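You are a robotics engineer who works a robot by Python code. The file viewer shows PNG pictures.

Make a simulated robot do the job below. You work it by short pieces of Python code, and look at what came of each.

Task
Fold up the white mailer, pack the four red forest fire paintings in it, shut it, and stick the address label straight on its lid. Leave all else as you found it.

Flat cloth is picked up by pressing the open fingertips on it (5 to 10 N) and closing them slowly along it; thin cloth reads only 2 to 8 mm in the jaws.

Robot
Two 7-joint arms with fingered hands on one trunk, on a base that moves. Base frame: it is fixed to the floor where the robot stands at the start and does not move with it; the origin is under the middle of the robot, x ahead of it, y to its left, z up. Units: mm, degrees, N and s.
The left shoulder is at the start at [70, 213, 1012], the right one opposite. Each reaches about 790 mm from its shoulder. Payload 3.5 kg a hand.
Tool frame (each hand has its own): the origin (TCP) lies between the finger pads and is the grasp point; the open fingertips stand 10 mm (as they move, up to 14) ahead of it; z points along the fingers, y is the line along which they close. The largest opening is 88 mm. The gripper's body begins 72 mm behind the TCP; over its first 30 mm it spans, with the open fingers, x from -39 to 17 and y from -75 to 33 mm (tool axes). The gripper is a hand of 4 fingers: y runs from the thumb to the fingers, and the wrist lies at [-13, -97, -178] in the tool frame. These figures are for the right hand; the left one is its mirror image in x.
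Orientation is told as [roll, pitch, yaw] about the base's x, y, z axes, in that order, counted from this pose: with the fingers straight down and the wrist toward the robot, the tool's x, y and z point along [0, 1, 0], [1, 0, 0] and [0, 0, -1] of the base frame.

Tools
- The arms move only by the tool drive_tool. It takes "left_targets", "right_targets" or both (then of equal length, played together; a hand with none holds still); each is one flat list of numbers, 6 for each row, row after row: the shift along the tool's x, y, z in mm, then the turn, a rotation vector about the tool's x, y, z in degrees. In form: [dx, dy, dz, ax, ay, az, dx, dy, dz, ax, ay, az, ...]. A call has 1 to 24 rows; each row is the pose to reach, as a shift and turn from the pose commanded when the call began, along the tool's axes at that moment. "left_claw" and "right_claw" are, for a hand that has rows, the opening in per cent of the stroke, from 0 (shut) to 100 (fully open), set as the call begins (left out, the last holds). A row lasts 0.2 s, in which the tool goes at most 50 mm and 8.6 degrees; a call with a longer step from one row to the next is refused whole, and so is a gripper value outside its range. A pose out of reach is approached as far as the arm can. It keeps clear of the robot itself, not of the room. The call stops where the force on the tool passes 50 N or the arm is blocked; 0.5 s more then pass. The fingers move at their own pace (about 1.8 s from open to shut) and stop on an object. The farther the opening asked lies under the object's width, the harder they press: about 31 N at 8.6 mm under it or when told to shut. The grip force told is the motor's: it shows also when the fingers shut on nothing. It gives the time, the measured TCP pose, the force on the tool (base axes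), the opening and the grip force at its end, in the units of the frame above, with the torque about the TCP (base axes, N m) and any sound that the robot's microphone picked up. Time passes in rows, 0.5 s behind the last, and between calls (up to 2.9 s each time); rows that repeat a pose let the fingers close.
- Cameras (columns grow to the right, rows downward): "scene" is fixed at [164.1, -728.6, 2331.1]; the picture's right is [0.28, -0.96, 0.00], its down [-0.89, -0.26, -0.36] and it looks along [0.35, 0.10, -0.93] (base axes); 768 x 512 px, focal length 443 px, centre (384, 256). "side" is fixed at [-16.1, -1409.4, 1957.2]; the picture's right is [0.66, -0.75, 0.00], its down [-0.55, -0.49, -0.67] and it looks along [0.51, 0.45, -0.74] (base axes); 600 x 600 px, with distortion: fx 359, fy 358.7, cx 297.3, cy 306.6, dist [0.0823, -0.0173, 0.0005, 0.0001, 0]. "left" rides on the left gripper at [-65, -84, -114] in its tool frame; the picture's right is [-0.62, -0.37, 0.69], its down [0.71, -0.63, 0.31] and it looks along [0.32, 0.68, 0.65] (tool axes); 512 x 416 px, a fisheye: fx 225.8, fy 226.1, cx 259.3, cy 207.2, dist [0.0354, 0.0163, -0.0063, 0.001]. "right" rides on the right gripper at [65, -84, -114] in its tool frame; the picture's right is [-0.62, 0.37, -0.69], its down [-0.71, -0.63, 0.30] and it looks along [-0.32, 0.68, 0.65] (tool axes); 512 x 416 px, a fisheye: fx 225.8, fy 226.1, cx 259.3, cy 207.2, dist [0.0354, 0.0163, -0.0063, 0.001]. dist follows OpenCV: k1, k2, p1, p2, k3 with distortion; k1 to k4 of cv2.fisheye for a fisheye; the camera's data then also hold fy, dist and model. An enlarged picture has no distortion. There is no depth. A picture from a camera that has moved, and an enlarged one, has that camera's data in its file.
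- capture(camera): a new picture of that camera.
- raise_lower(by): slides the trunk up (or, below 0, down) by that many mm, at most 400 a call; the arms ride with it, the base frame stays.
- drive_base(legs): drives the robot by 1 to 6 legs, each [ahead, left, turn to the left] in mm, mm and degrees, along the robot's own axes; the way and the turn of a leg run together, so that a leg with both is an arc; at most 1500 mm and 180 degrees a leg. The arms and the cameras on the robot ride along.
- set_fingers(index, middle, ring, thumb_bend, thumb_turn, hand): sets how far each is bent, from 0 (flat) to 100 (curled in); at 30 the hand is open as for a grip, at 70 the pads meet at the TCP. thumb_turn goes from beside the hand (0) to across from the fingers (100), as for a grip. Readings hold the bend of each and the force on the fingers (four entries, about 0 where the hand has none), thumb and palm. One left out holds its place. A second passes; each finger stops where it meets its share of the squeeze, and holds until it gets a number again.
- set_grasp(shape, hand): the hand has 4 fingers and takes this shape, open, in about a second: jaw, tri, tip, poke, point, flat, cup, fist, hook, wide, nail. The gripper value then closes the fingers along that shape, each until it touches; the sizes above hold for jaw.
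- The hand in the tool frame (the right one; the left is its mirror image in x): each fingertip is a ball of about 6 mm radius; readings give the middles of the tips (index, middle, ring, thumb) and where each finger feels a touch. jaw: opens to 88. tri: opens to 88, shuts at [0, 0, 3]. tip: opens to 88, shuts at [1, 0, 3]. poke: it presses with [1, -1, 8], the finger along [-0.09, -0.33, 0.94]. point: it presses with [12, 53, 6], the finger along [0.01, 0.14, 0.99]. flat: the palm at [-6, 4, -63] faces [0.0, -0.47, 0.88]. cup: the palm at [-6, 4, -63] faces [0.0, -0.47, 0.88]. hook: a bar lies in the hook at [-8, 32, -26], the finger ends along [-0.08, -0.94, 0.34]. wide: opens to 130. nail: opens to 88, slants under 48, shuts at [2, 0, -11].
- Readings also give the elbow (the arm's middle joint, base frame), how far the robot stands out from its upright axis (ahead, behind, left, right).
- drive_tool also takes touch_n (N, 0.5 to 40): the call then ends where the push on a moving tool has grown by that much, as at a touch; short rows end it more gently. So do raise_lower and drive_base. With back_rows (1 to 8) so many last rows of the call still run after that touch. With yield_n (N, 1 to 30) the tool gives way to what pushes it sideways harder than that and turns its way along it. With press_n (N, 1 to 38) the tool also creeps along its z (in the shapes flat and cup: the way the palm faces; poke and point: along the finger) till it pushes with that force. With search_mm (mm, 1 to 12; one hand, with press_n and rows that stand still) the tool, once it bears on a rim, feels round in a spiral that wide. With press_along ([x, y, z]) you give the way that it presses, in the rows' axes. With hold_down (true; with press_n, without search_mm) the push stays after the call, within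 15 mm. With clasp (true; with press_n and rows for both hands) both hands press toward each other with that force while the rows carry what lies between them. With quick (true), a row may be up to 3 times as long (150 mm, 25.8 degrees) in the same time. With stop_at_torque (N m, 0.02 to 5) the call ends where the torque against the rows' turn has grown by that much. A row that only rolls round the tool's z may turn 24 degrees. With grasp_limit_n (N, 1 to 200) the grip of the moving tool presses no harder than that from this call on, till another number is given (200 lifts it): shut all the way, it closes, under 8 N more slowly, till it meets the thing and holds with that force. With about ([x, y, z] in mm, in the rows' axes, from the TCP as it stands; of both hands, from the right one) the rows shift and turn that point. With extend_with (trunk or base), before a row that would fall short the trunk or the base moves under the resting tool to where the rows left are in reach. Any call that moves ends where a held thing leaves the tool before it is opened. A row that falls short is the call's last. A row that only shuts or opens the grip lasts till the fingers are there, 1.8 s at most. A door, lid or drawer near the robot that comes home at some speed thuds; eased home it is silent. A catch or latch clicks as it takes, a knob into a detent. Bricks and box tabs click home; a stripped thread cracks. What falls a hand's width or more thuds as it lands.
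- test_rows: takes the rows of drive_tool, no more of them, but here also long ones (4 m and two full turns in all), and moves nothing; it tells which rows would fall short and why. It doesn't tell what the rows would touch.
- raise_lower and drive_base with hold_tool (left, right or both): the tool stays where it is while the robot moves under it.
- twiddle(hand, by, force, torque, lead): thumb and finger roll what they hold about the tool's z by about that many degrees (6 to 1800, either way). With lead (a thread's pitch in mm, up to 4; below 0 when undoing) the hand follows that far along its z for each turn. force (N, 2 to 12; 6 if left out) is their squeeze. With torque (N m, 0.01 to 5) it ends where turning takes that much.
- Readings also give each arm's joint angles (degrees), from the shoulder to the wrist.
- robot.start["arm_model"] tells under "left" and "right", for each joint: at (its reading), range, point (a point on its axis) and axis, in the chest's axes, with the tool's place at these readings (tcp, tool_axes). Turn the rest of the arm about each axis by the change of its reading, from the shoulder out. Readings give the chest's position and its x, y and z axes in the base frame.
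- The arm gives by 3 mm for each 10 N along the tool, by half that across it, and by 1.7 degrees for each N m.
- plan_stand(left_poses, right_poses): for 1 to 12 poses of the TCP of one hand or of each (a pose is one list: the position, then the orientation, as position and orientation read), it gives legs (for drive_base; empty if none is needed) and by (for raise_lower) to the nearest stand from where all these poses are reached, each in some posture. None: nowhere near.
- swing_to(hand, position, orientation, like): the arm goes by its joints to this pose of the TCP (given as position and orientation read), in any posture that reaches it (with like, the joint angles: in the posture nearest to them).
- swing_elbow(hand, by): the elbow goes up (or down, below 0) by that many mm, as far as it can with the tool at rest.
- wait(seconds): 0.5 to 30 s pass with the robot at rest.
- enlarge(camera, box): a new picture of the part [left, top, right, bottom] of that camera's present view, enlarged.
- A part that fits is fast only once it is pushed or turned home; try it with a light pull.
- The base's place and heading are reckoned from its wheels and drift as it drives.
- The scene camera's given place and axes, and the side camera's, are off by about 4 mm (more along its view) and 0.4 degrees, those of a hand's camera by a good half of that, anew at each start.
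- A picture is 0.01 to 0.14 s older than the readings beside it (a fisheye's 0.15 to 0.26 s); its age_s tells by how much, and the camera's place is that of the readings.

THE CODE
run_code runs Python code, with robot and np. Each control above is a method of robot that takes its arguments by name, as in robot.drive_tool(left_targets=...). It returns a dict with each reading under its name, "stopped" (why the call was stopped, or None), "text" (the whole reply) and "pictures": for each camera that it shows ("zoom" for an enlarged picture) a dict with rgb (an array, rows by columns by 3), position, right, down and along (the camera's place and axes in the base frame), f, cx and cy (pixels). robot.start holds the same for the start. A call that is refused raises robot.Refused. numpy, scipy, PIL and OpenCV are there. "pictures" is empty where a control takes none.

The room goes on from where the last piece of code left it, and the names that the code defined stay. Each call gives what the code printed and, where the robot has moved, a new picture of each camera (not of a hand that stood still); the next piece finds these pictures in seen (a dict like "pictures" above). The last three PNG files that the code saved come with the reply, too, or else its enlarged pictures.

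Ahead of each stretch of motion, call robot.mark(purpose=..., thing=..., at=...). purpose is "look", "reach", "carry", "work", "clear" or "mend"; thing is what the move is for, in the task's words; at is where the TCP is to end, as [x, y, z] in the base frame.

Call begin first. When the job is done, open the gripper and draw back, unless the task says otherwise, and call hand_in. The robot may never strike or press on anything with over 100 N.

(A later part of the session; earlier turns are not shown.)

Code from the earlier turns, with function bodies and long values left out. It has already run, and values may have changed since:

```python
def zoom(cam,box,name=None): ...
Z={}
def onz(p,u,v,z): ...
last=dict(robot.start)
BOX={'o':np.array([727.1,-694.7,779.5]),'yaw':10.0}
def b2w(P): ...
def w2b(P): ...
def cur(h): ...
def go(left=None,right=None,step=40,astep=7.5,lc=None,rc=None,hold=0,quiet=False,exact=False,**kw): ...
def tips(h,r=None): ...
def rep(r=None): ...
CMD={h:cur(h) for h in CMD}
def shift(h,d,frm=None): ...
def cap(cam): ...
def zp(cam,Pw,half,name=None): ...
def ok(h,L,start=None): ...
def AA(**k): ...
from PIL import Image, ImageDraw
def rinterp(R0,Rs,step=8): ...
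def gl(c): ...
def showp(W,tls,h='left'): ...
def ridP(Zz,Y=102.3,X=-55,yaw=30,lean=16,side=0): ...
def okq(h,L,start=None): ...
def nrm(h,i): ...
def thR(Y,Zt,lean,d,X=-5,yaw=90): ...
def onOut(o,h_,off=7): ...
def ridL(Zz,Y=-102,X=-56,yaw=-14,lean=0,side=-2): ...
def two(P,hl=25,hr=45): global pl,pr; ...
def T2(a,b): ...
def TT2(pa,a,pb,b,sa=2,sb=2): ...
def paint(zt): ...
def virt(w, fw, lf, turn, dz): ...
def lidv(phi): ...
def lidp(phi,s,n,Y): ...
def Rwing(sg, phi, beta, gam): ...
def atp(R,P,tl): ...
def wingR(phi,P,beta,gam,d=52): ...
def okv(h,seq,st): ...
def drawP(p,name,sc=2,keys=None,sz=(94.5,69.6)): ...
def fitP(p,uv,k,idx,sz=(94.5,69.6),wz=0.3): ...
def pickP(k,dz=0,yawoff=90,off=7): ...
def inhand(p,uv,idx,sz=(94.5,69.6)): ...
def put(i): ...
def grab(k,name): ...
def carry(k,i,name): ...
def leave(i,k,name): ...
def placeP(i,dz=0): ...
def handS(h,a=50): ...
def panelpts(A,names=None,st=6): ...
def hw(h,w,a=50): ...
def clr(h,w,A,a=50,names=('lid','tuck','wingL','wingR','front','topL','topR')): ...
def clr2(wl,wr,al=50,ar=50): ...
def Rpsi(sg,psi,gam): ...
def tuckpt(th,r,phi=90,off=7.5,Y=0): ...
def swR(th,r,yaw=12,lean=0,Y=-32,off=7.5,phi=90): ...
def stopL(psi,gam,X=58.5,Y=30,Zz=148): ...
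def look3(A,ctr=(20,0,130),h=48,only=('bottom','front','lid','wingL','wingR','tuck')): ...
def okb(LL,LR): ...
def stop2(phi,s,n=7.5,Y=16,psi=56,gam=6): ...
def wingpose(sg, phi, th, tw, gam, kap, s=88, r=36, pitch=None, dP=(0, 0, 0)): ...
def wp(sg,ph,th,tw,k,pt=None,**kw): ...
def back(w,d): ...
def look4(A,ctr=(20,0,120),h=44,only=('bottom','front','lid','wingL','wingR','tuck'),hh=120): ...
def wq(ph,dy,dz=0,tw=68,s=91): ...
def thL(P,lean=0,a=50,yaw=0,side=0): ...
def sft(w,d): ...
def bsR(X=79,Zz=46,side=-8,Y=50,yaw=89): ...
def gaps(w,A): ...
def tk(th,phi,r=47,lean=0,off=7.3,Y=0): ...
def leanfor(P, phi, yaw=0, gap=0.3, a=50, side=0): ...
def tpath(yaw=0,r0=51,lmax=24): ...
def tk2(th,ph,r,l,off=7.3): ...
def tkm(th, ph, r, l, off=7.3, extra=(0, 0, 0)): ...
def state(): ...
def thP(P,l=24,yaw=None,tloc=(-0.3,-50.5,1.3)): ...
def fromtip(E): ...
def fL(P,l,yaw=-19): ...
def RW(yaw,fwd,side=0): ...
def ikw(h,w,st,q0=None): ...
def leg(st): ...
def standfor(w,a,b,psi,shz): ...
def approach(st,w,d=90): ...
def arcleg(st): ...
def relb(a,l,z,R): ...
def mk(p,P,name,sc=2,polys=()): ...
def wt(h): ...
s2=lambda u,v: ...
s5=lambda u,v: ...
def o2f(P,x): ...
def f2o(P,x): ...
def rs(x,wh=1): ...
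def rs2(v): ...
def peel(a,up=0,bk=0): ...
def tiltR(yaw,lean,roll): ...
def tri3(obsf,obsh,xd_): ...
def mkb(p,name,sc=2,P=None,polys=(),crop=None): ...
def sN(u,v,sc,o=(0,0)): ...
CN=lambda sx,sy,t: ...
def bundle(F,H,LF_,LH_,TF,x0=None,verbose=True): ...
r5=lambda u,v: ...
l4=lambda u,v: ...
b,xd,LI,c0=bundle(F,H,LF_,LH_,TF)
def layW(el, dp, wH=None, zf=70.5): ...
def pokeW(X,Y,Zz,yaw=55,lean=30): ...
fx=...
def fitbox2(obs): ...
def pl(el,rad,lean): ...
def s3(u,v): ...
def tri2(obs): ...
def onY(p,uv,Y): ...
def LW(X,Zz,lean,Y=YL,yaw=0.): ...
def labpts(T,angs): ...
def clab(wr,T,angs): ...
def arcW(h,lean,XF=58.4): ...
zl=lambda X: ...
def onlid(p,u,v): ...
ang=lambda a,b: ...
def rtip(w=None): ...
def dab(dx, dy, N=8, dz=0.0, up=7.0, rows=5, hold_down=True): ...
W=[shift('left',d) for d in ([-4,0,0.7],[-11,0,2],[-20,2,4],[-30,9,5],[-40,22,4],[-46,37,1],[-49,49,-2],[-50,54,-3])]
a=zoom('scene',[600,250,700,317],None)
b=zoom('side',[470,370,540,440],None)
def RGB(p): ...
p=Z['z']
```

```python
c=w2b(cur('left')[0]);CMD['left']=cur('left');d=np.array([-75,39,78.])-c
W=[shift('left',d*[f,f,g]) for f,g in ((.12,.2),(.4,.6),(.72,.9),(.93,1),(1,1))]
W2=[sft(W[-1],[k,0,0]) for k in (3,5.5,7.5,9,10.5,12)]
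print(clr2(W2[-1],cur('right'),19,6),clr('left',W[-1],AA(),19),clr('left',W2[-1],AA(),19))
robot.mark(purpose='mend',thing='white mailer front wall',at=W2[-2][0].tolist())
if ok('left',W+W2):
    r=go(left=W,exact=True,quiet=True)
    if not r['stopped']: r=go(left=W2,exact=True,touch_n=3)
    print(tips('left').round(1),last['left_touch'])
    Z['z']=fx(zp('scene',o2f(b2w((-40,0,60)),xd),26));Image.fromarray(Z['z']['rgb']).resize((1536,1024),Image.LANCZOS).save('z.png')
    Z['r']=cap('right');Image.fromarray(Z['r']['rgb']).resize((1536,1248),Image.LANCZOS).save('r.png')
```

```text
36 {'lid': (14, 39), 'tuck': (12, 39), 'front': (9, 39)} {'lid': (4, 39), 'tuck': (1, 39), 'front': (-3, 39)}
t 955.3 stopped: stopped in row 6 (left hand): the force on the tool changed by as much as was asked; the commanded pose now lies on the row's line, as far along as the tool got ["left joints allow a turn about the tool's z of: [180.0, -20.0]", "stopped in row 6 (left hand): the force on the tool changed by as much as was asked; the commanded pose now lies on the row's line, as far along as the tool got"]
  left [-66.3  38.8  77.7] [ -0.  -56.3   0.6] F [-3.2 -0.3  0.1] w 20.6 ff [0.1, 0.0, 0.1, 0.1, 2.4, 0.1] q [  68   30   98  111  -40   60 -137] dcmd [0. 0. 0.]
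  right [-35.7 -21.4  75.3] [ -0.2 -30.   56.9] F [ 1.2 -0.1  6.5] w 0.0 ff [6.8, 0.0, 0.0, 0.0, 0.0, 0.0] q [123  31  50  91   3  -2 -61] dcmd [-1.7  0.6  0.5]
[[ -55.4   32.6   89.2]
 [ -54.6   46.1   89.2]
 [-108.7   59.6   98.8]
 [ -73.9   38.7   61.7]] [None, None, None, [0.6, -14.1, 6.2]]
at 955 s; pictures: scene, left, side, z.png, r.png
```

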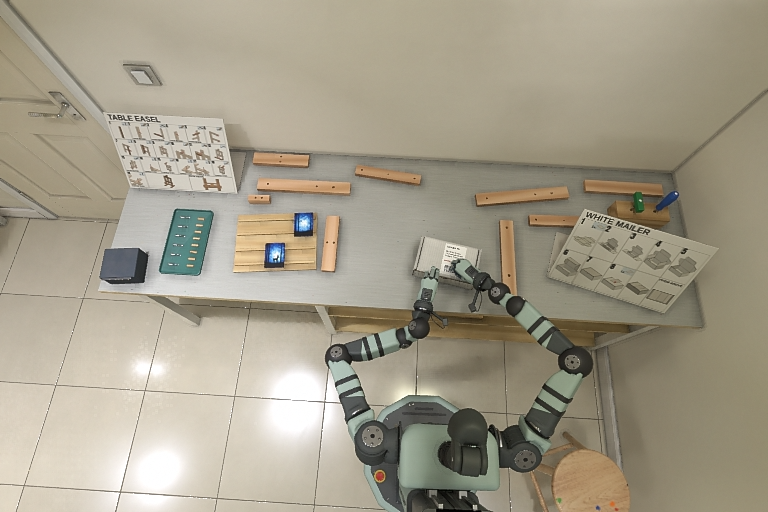

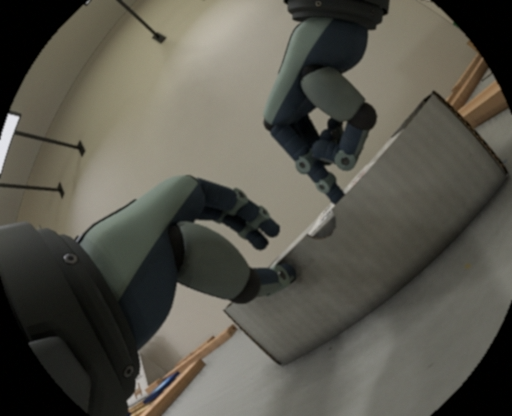

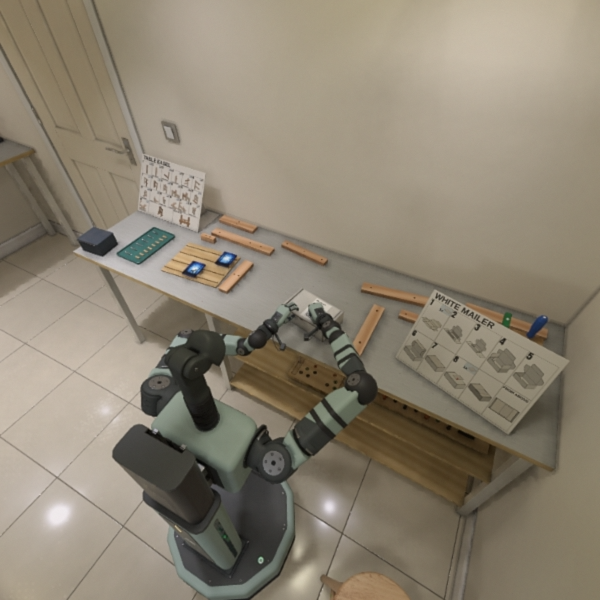

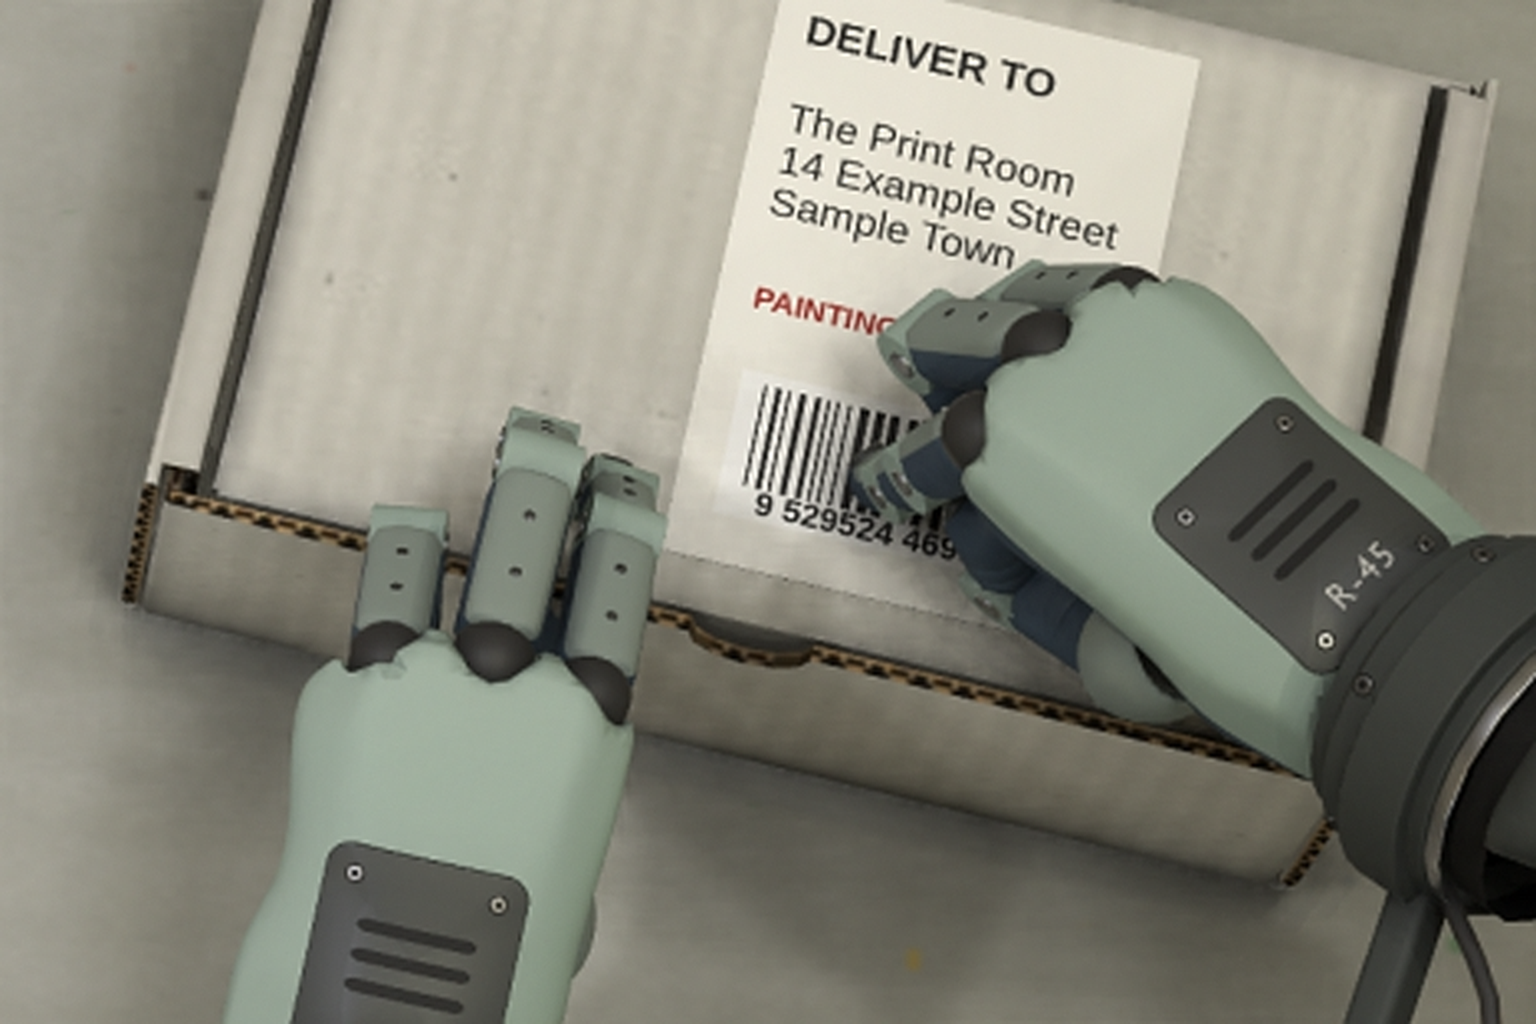

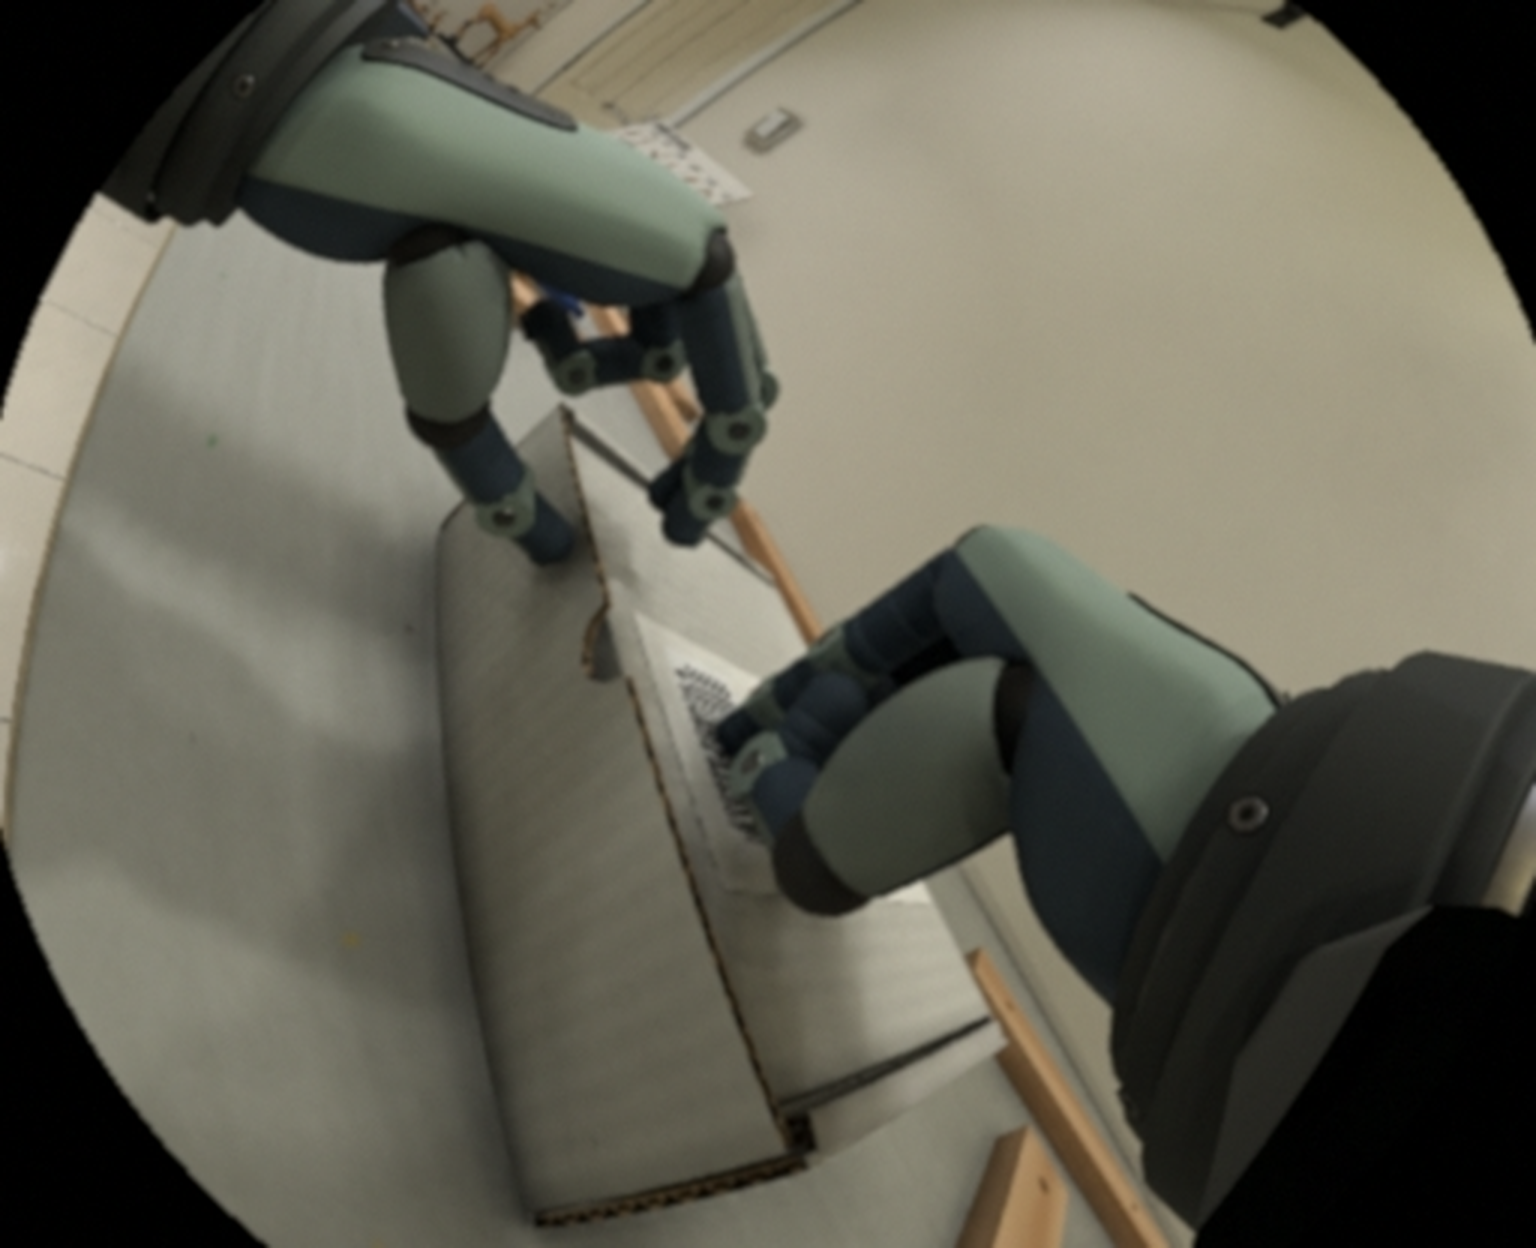

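```python
W=[shift('left',[-5,0,1]),shift('left',[-16,3,6]),(shift('left',[-30,12,20])[0],RW(BOX['yaw'],53)),(shift('left',[-44,30,42])[0],RW(BOX['yaw'],48)),(shift('left',[-55,55,68])[0],RW(BOX['yaw'],42)),(shift('left',[-62,78,90])[0],RW(BOX['yaw'],37)),(shift('left',[-65,92,102])[0],RW(BOX['yaw'],35))]
print([clr('left',w,AA(),a) for w,a in zip(W,(19,22,27,32,37,42,47))],[clr2(w,cur('right'),a,6) for w,a in zip(W,(19,22,27,32,37,42,47))])
robot.mark(purpose='clear',thing='white mailer',at=W[-1][0].tolist())
if ok('left',W):
    r=go(left=W,exact=True,lc=100)
    Z['s']=fx(zp('scene',o2f(b2w((-5,-10,70)),xd),32));mkb(Z['s'],'s.png',2,wt('left'))
```

```text
[{'lid': (10, 39), 'tuck': (9, 39), 'front': (5, 39)}, {}, {}, {}, {}, {}, {}] [38, 44, 56, 80, 111, 138, 155]
t 959.0 stopped: None ["left joints allow a turn about the tool's z of: [200.0, -120.0]"]
  left [-131.   130.6  179.3] [  0.1 -34.9  -0.4] F [ 0.8  0.4 -0.2] w 80.0 ff [0.1, 0.1, 0.1, 0.0, 0.1, 0.0] q [142  42  63 116  47  26 -30] dcmd [ 0.3 -0.1 -0.4]
  right [-34.2 -21.9  74.5] [ -0.2 -30.1  56.9] F [0.5 1.6 9.1] w 0.0 ff [8.3, 0.0, 0.1, 0.1, 0.1, 0.1] q [123  31  50  91   2  -2 -61] dcmd [-0.1  0.1 -0.3]
at 959 s; pictures: scene, left, side, s.png
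```

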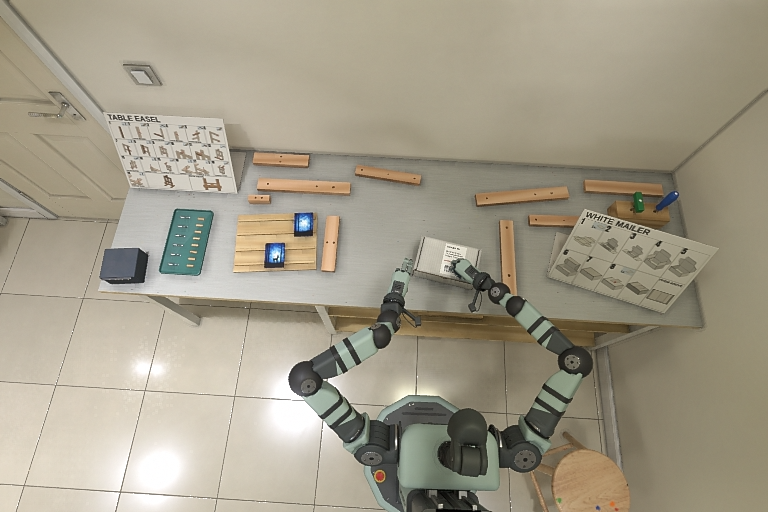

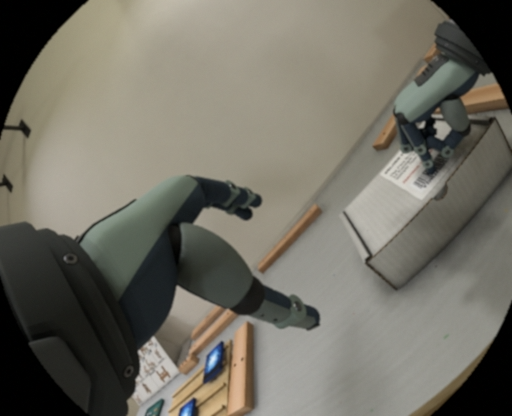

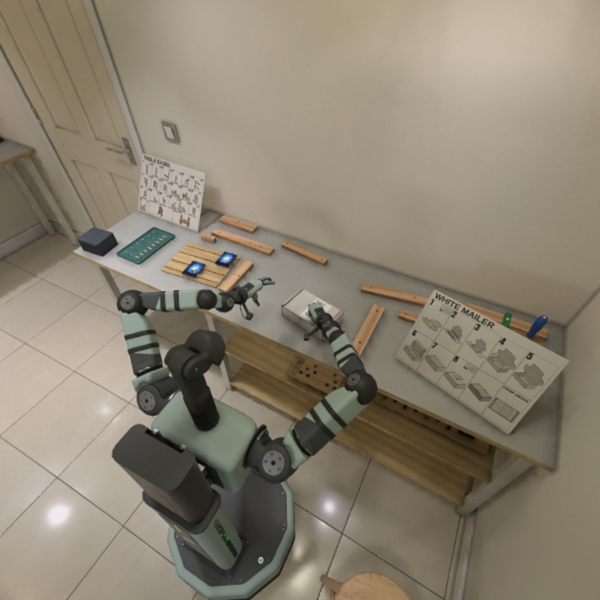

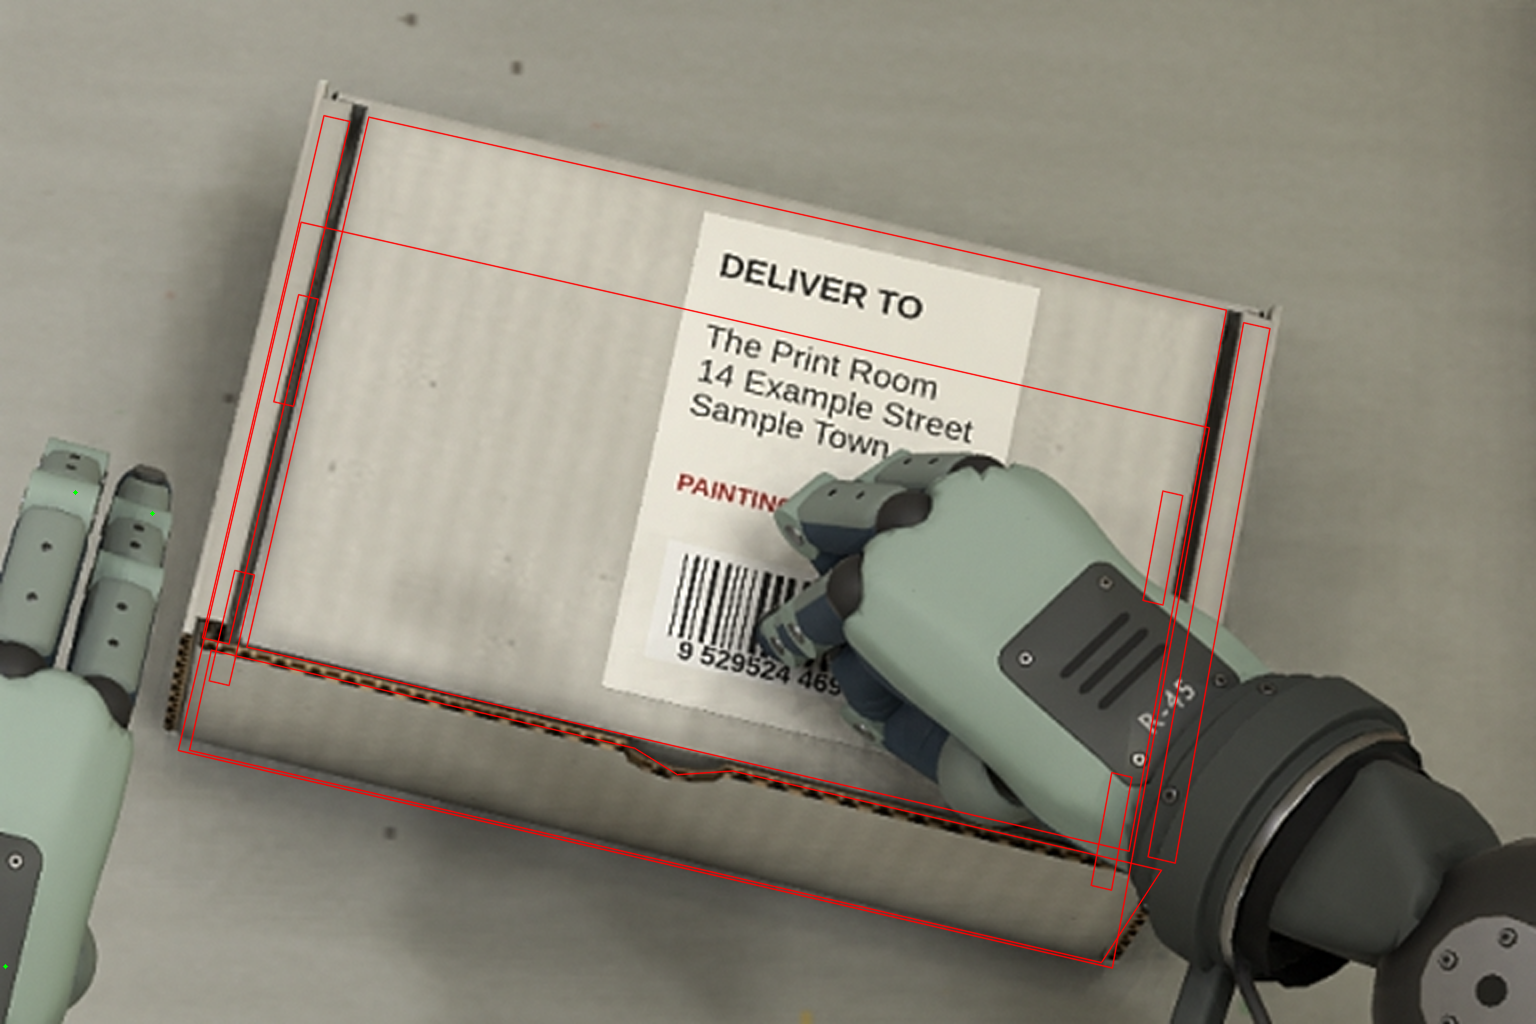

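```python
TL_=onlid(Z['s'],705,211);TR_=onlid(Z['s'],1040,289);BL_=onlid(Z['s'],603,685);print(TL_.round(1),TR_.round(1),BL_.round(1),ang(TL_,BL_))
u_=(TL_-BL_)/np.linalg.norm(TL_-BL_);v_=(TR_-TL_)/np.linalg.norm(TR_-TL_)
SP=[BL_+u_*a+v_*b for a,b in ((12,12),(57,12),(102,12),(102,63),(57,63),(13,63))]
print(np.round(SP,1))
def spot(P):
    CMD['right']=cur('right');d=P-rtip()
    robot.mark(purpose='work',thing='address label',at=shift('right',[d[0],d[1],0.025*d[0]])[0].tolist())
    return dab(d[0],d[1],8,dz=0.025*d[0],up=8,rows=4)
for P in SP[:3]:
    r=spot(P)
    if r['stopped']: break
Z['s']=fx(zp('scene',o2f(b2w((-5,-10,70)),xd),32));Image.fromarray(Z['s']['rgb']).resize((1536,1024),Image.LANCZOS).save('s.png')
Z['r']=cap('right');Image.fromarray(Z['r']['rgb']).resize((1536,1248),Image.LANCZOS).save('r.png')
```

```text
[61.7 19.9 70.6] [ 61.1 -56.2  70.5] [-52.8  20.2  67.7] -0.18020430285381944
[[-40.9   8.2  68. ]
 [  4.1   8.   69.1]
 [ 49.1   7.9  70.2]
 [ 48.7 -43.1  70.2]
 [  3.7 -43.   69.1]
 [-40.3 -42.8  68. ]]
tip [-41.    9.1  65.9] F [-2.  -2.4  6.4] ff [6.7, 0.0, 0.1, 0.0, 0.0, 0.0] None []
tip [ 4.1  9.4 68. ] F [-2.2 -0.   8.4] ff [8.0, 0.0, 0.0, 0.1, 0.0, 0.0] None []
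tip [47.8  6.4 69.1] F [-2.5 -2.   7.7] ff [7.3, 0.0, 0.0, 0.0, 0.0, 0.0] None []
at 970 s; pictures: scene, right, side, s.png, r.png
```

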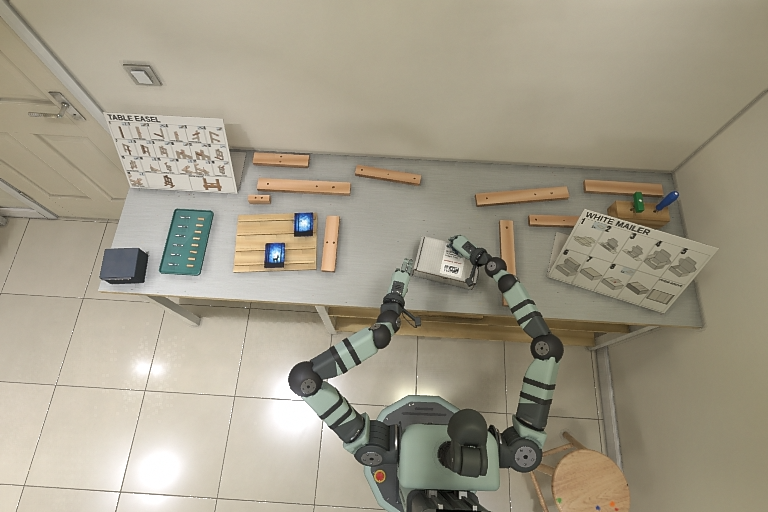

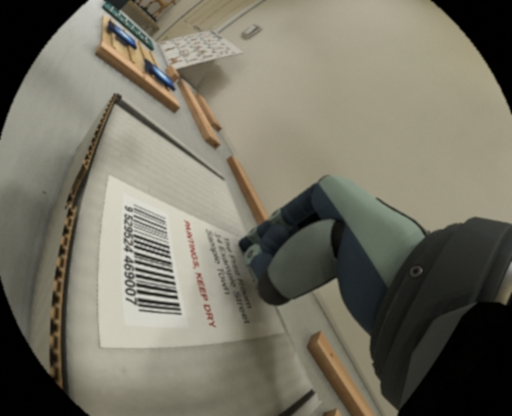

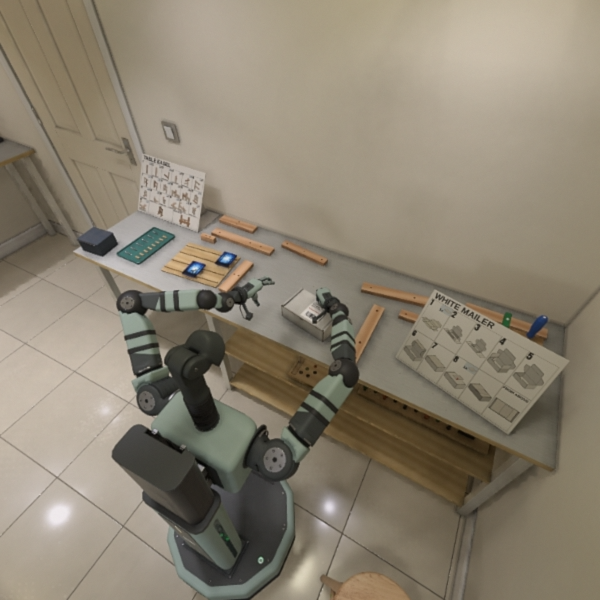

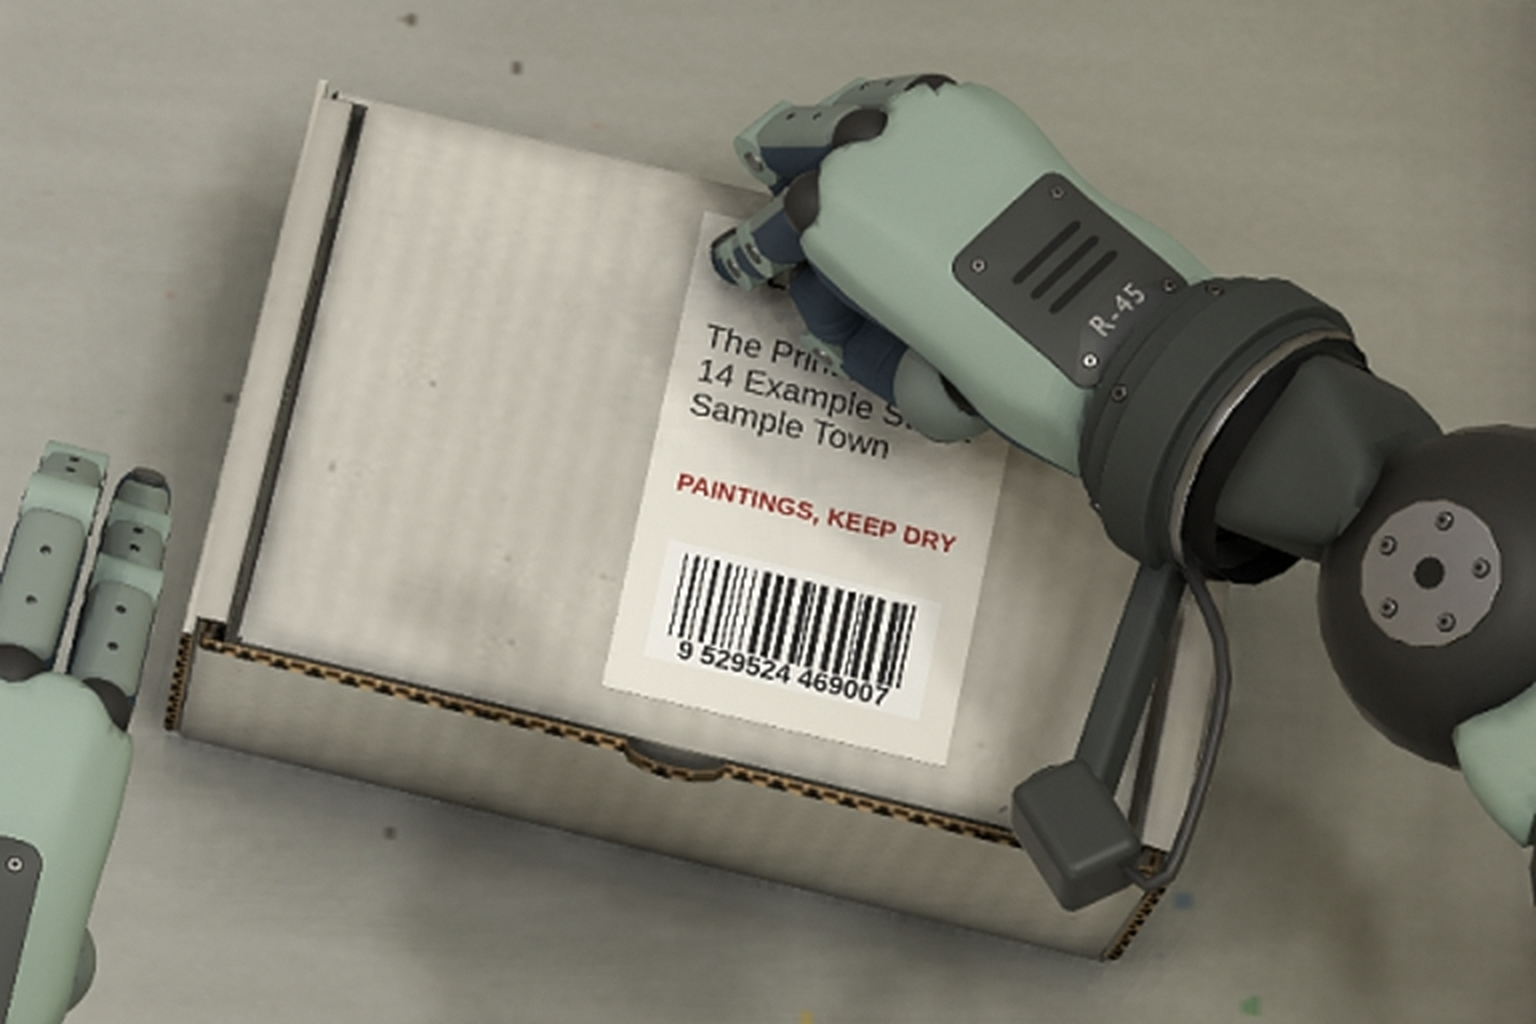

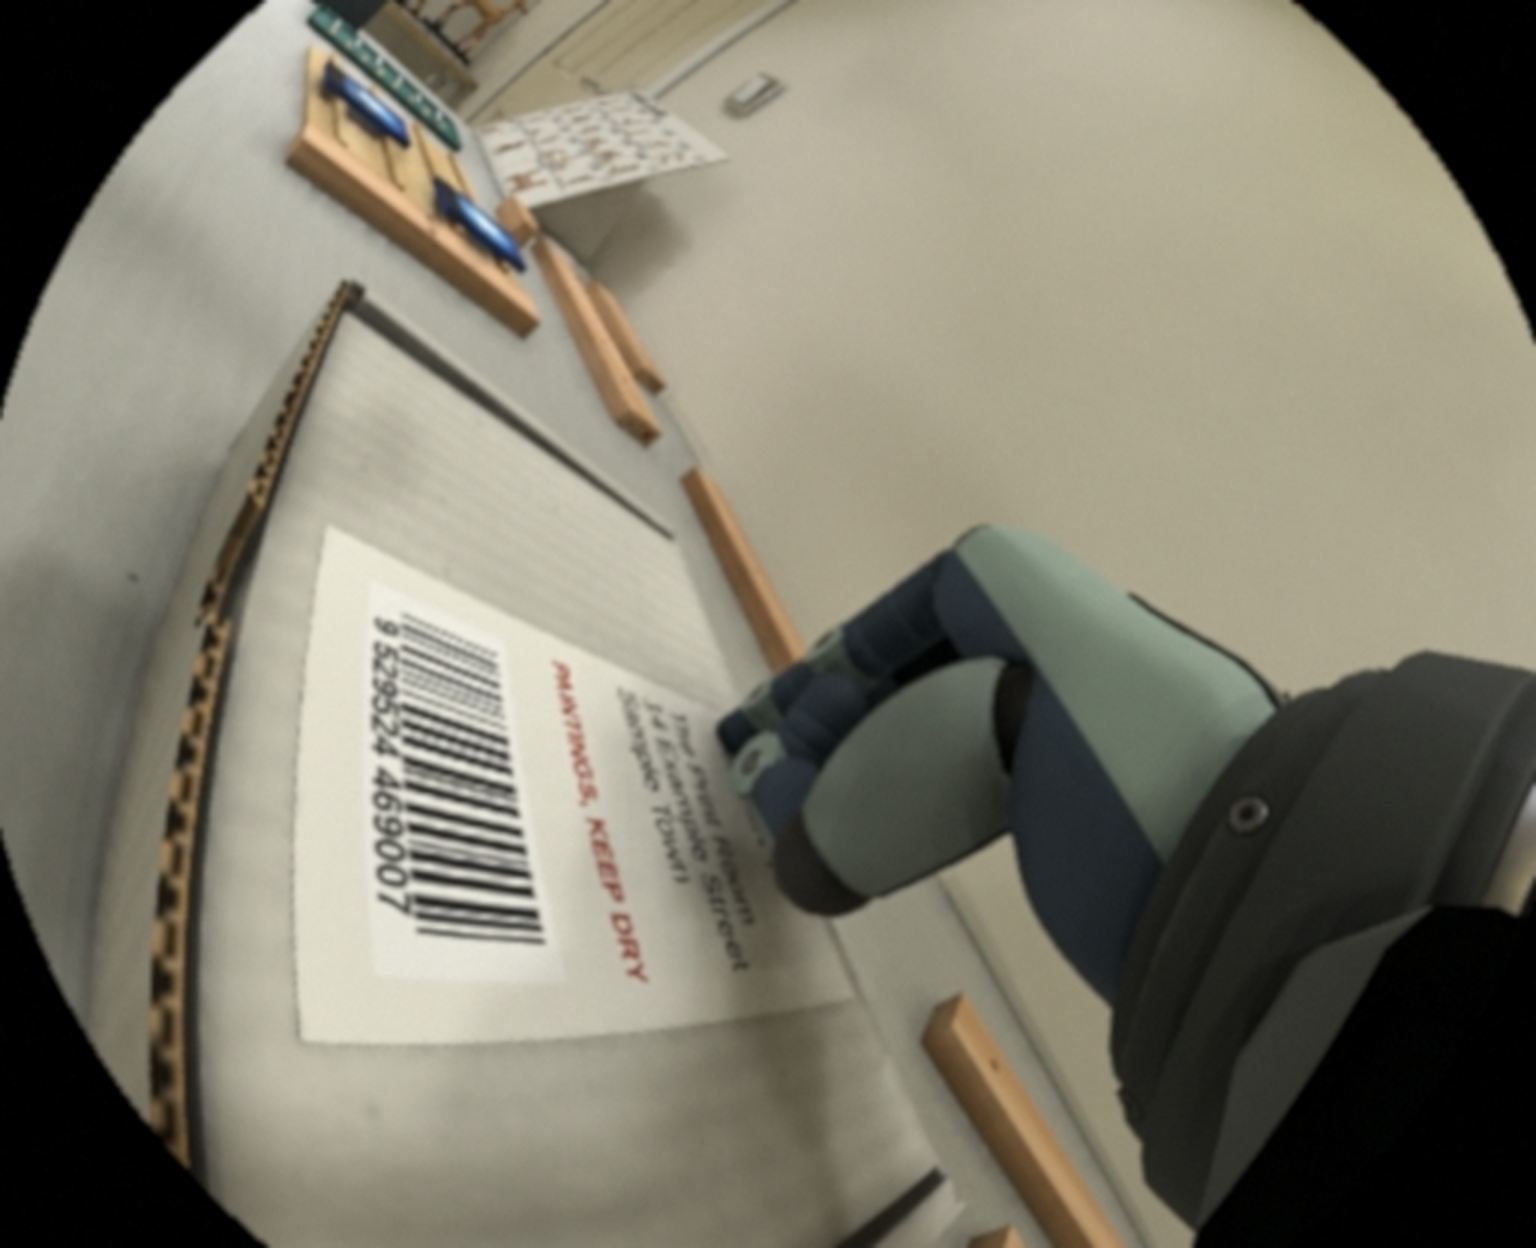

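```python
def spot(P,N):
    CMD['right']=cur('right');d=P-rtip()
    robot.mark(purpose='work',thing='address label',at=shift('right',[d[0],d[1],0.025*d[0]])[0].tolist())
    return dab(d[0],d[1],N,dz=0.025*d[0],up=9,rows=5)
for P,N in zip(SP[3:],(12,12,11)):
    r=spot(P,N)
    if r['stopped']: break
print(tips('right')[0].round(1),last['right_fingertips'][0])
Z['s']=fx(zp('scene',o2f(b2w((-5,-10,70)),xd),32));Image.fromarray(Z['s']['rgb']).resize((1536,1024),Image.LANCZOS).save('s.png')
Z['r']=cap('right');Image.fromarray(Z['r']['rgb']).resize((1536,1248),Image.LANCZOS).save('r.png')
```

```text
tip [ 48.7 -41.6  70.3] F [-0.9  0.9 11.6] ff [11.8, 0.0, 0.1, 0.0, 0.0, 0.0] None []
tip [  6.1 -45.1  70.3] F [-0.6 -0.7 12.6] ff [11.7, 0.0, 0.1, 0.0, 0.1, 0.1] None []
tip [-42.2 -41.9  67.4] F [-1.4 -3.1 11.3] ff [11.4, 0.1, 0.1, 0.0, 0.0, 0.0] None []
[-44.  -42.1  72.7] [2.4, 0.7, 2.8]
at 980 s; pictures: scene, right, side, s.png, r.png
```

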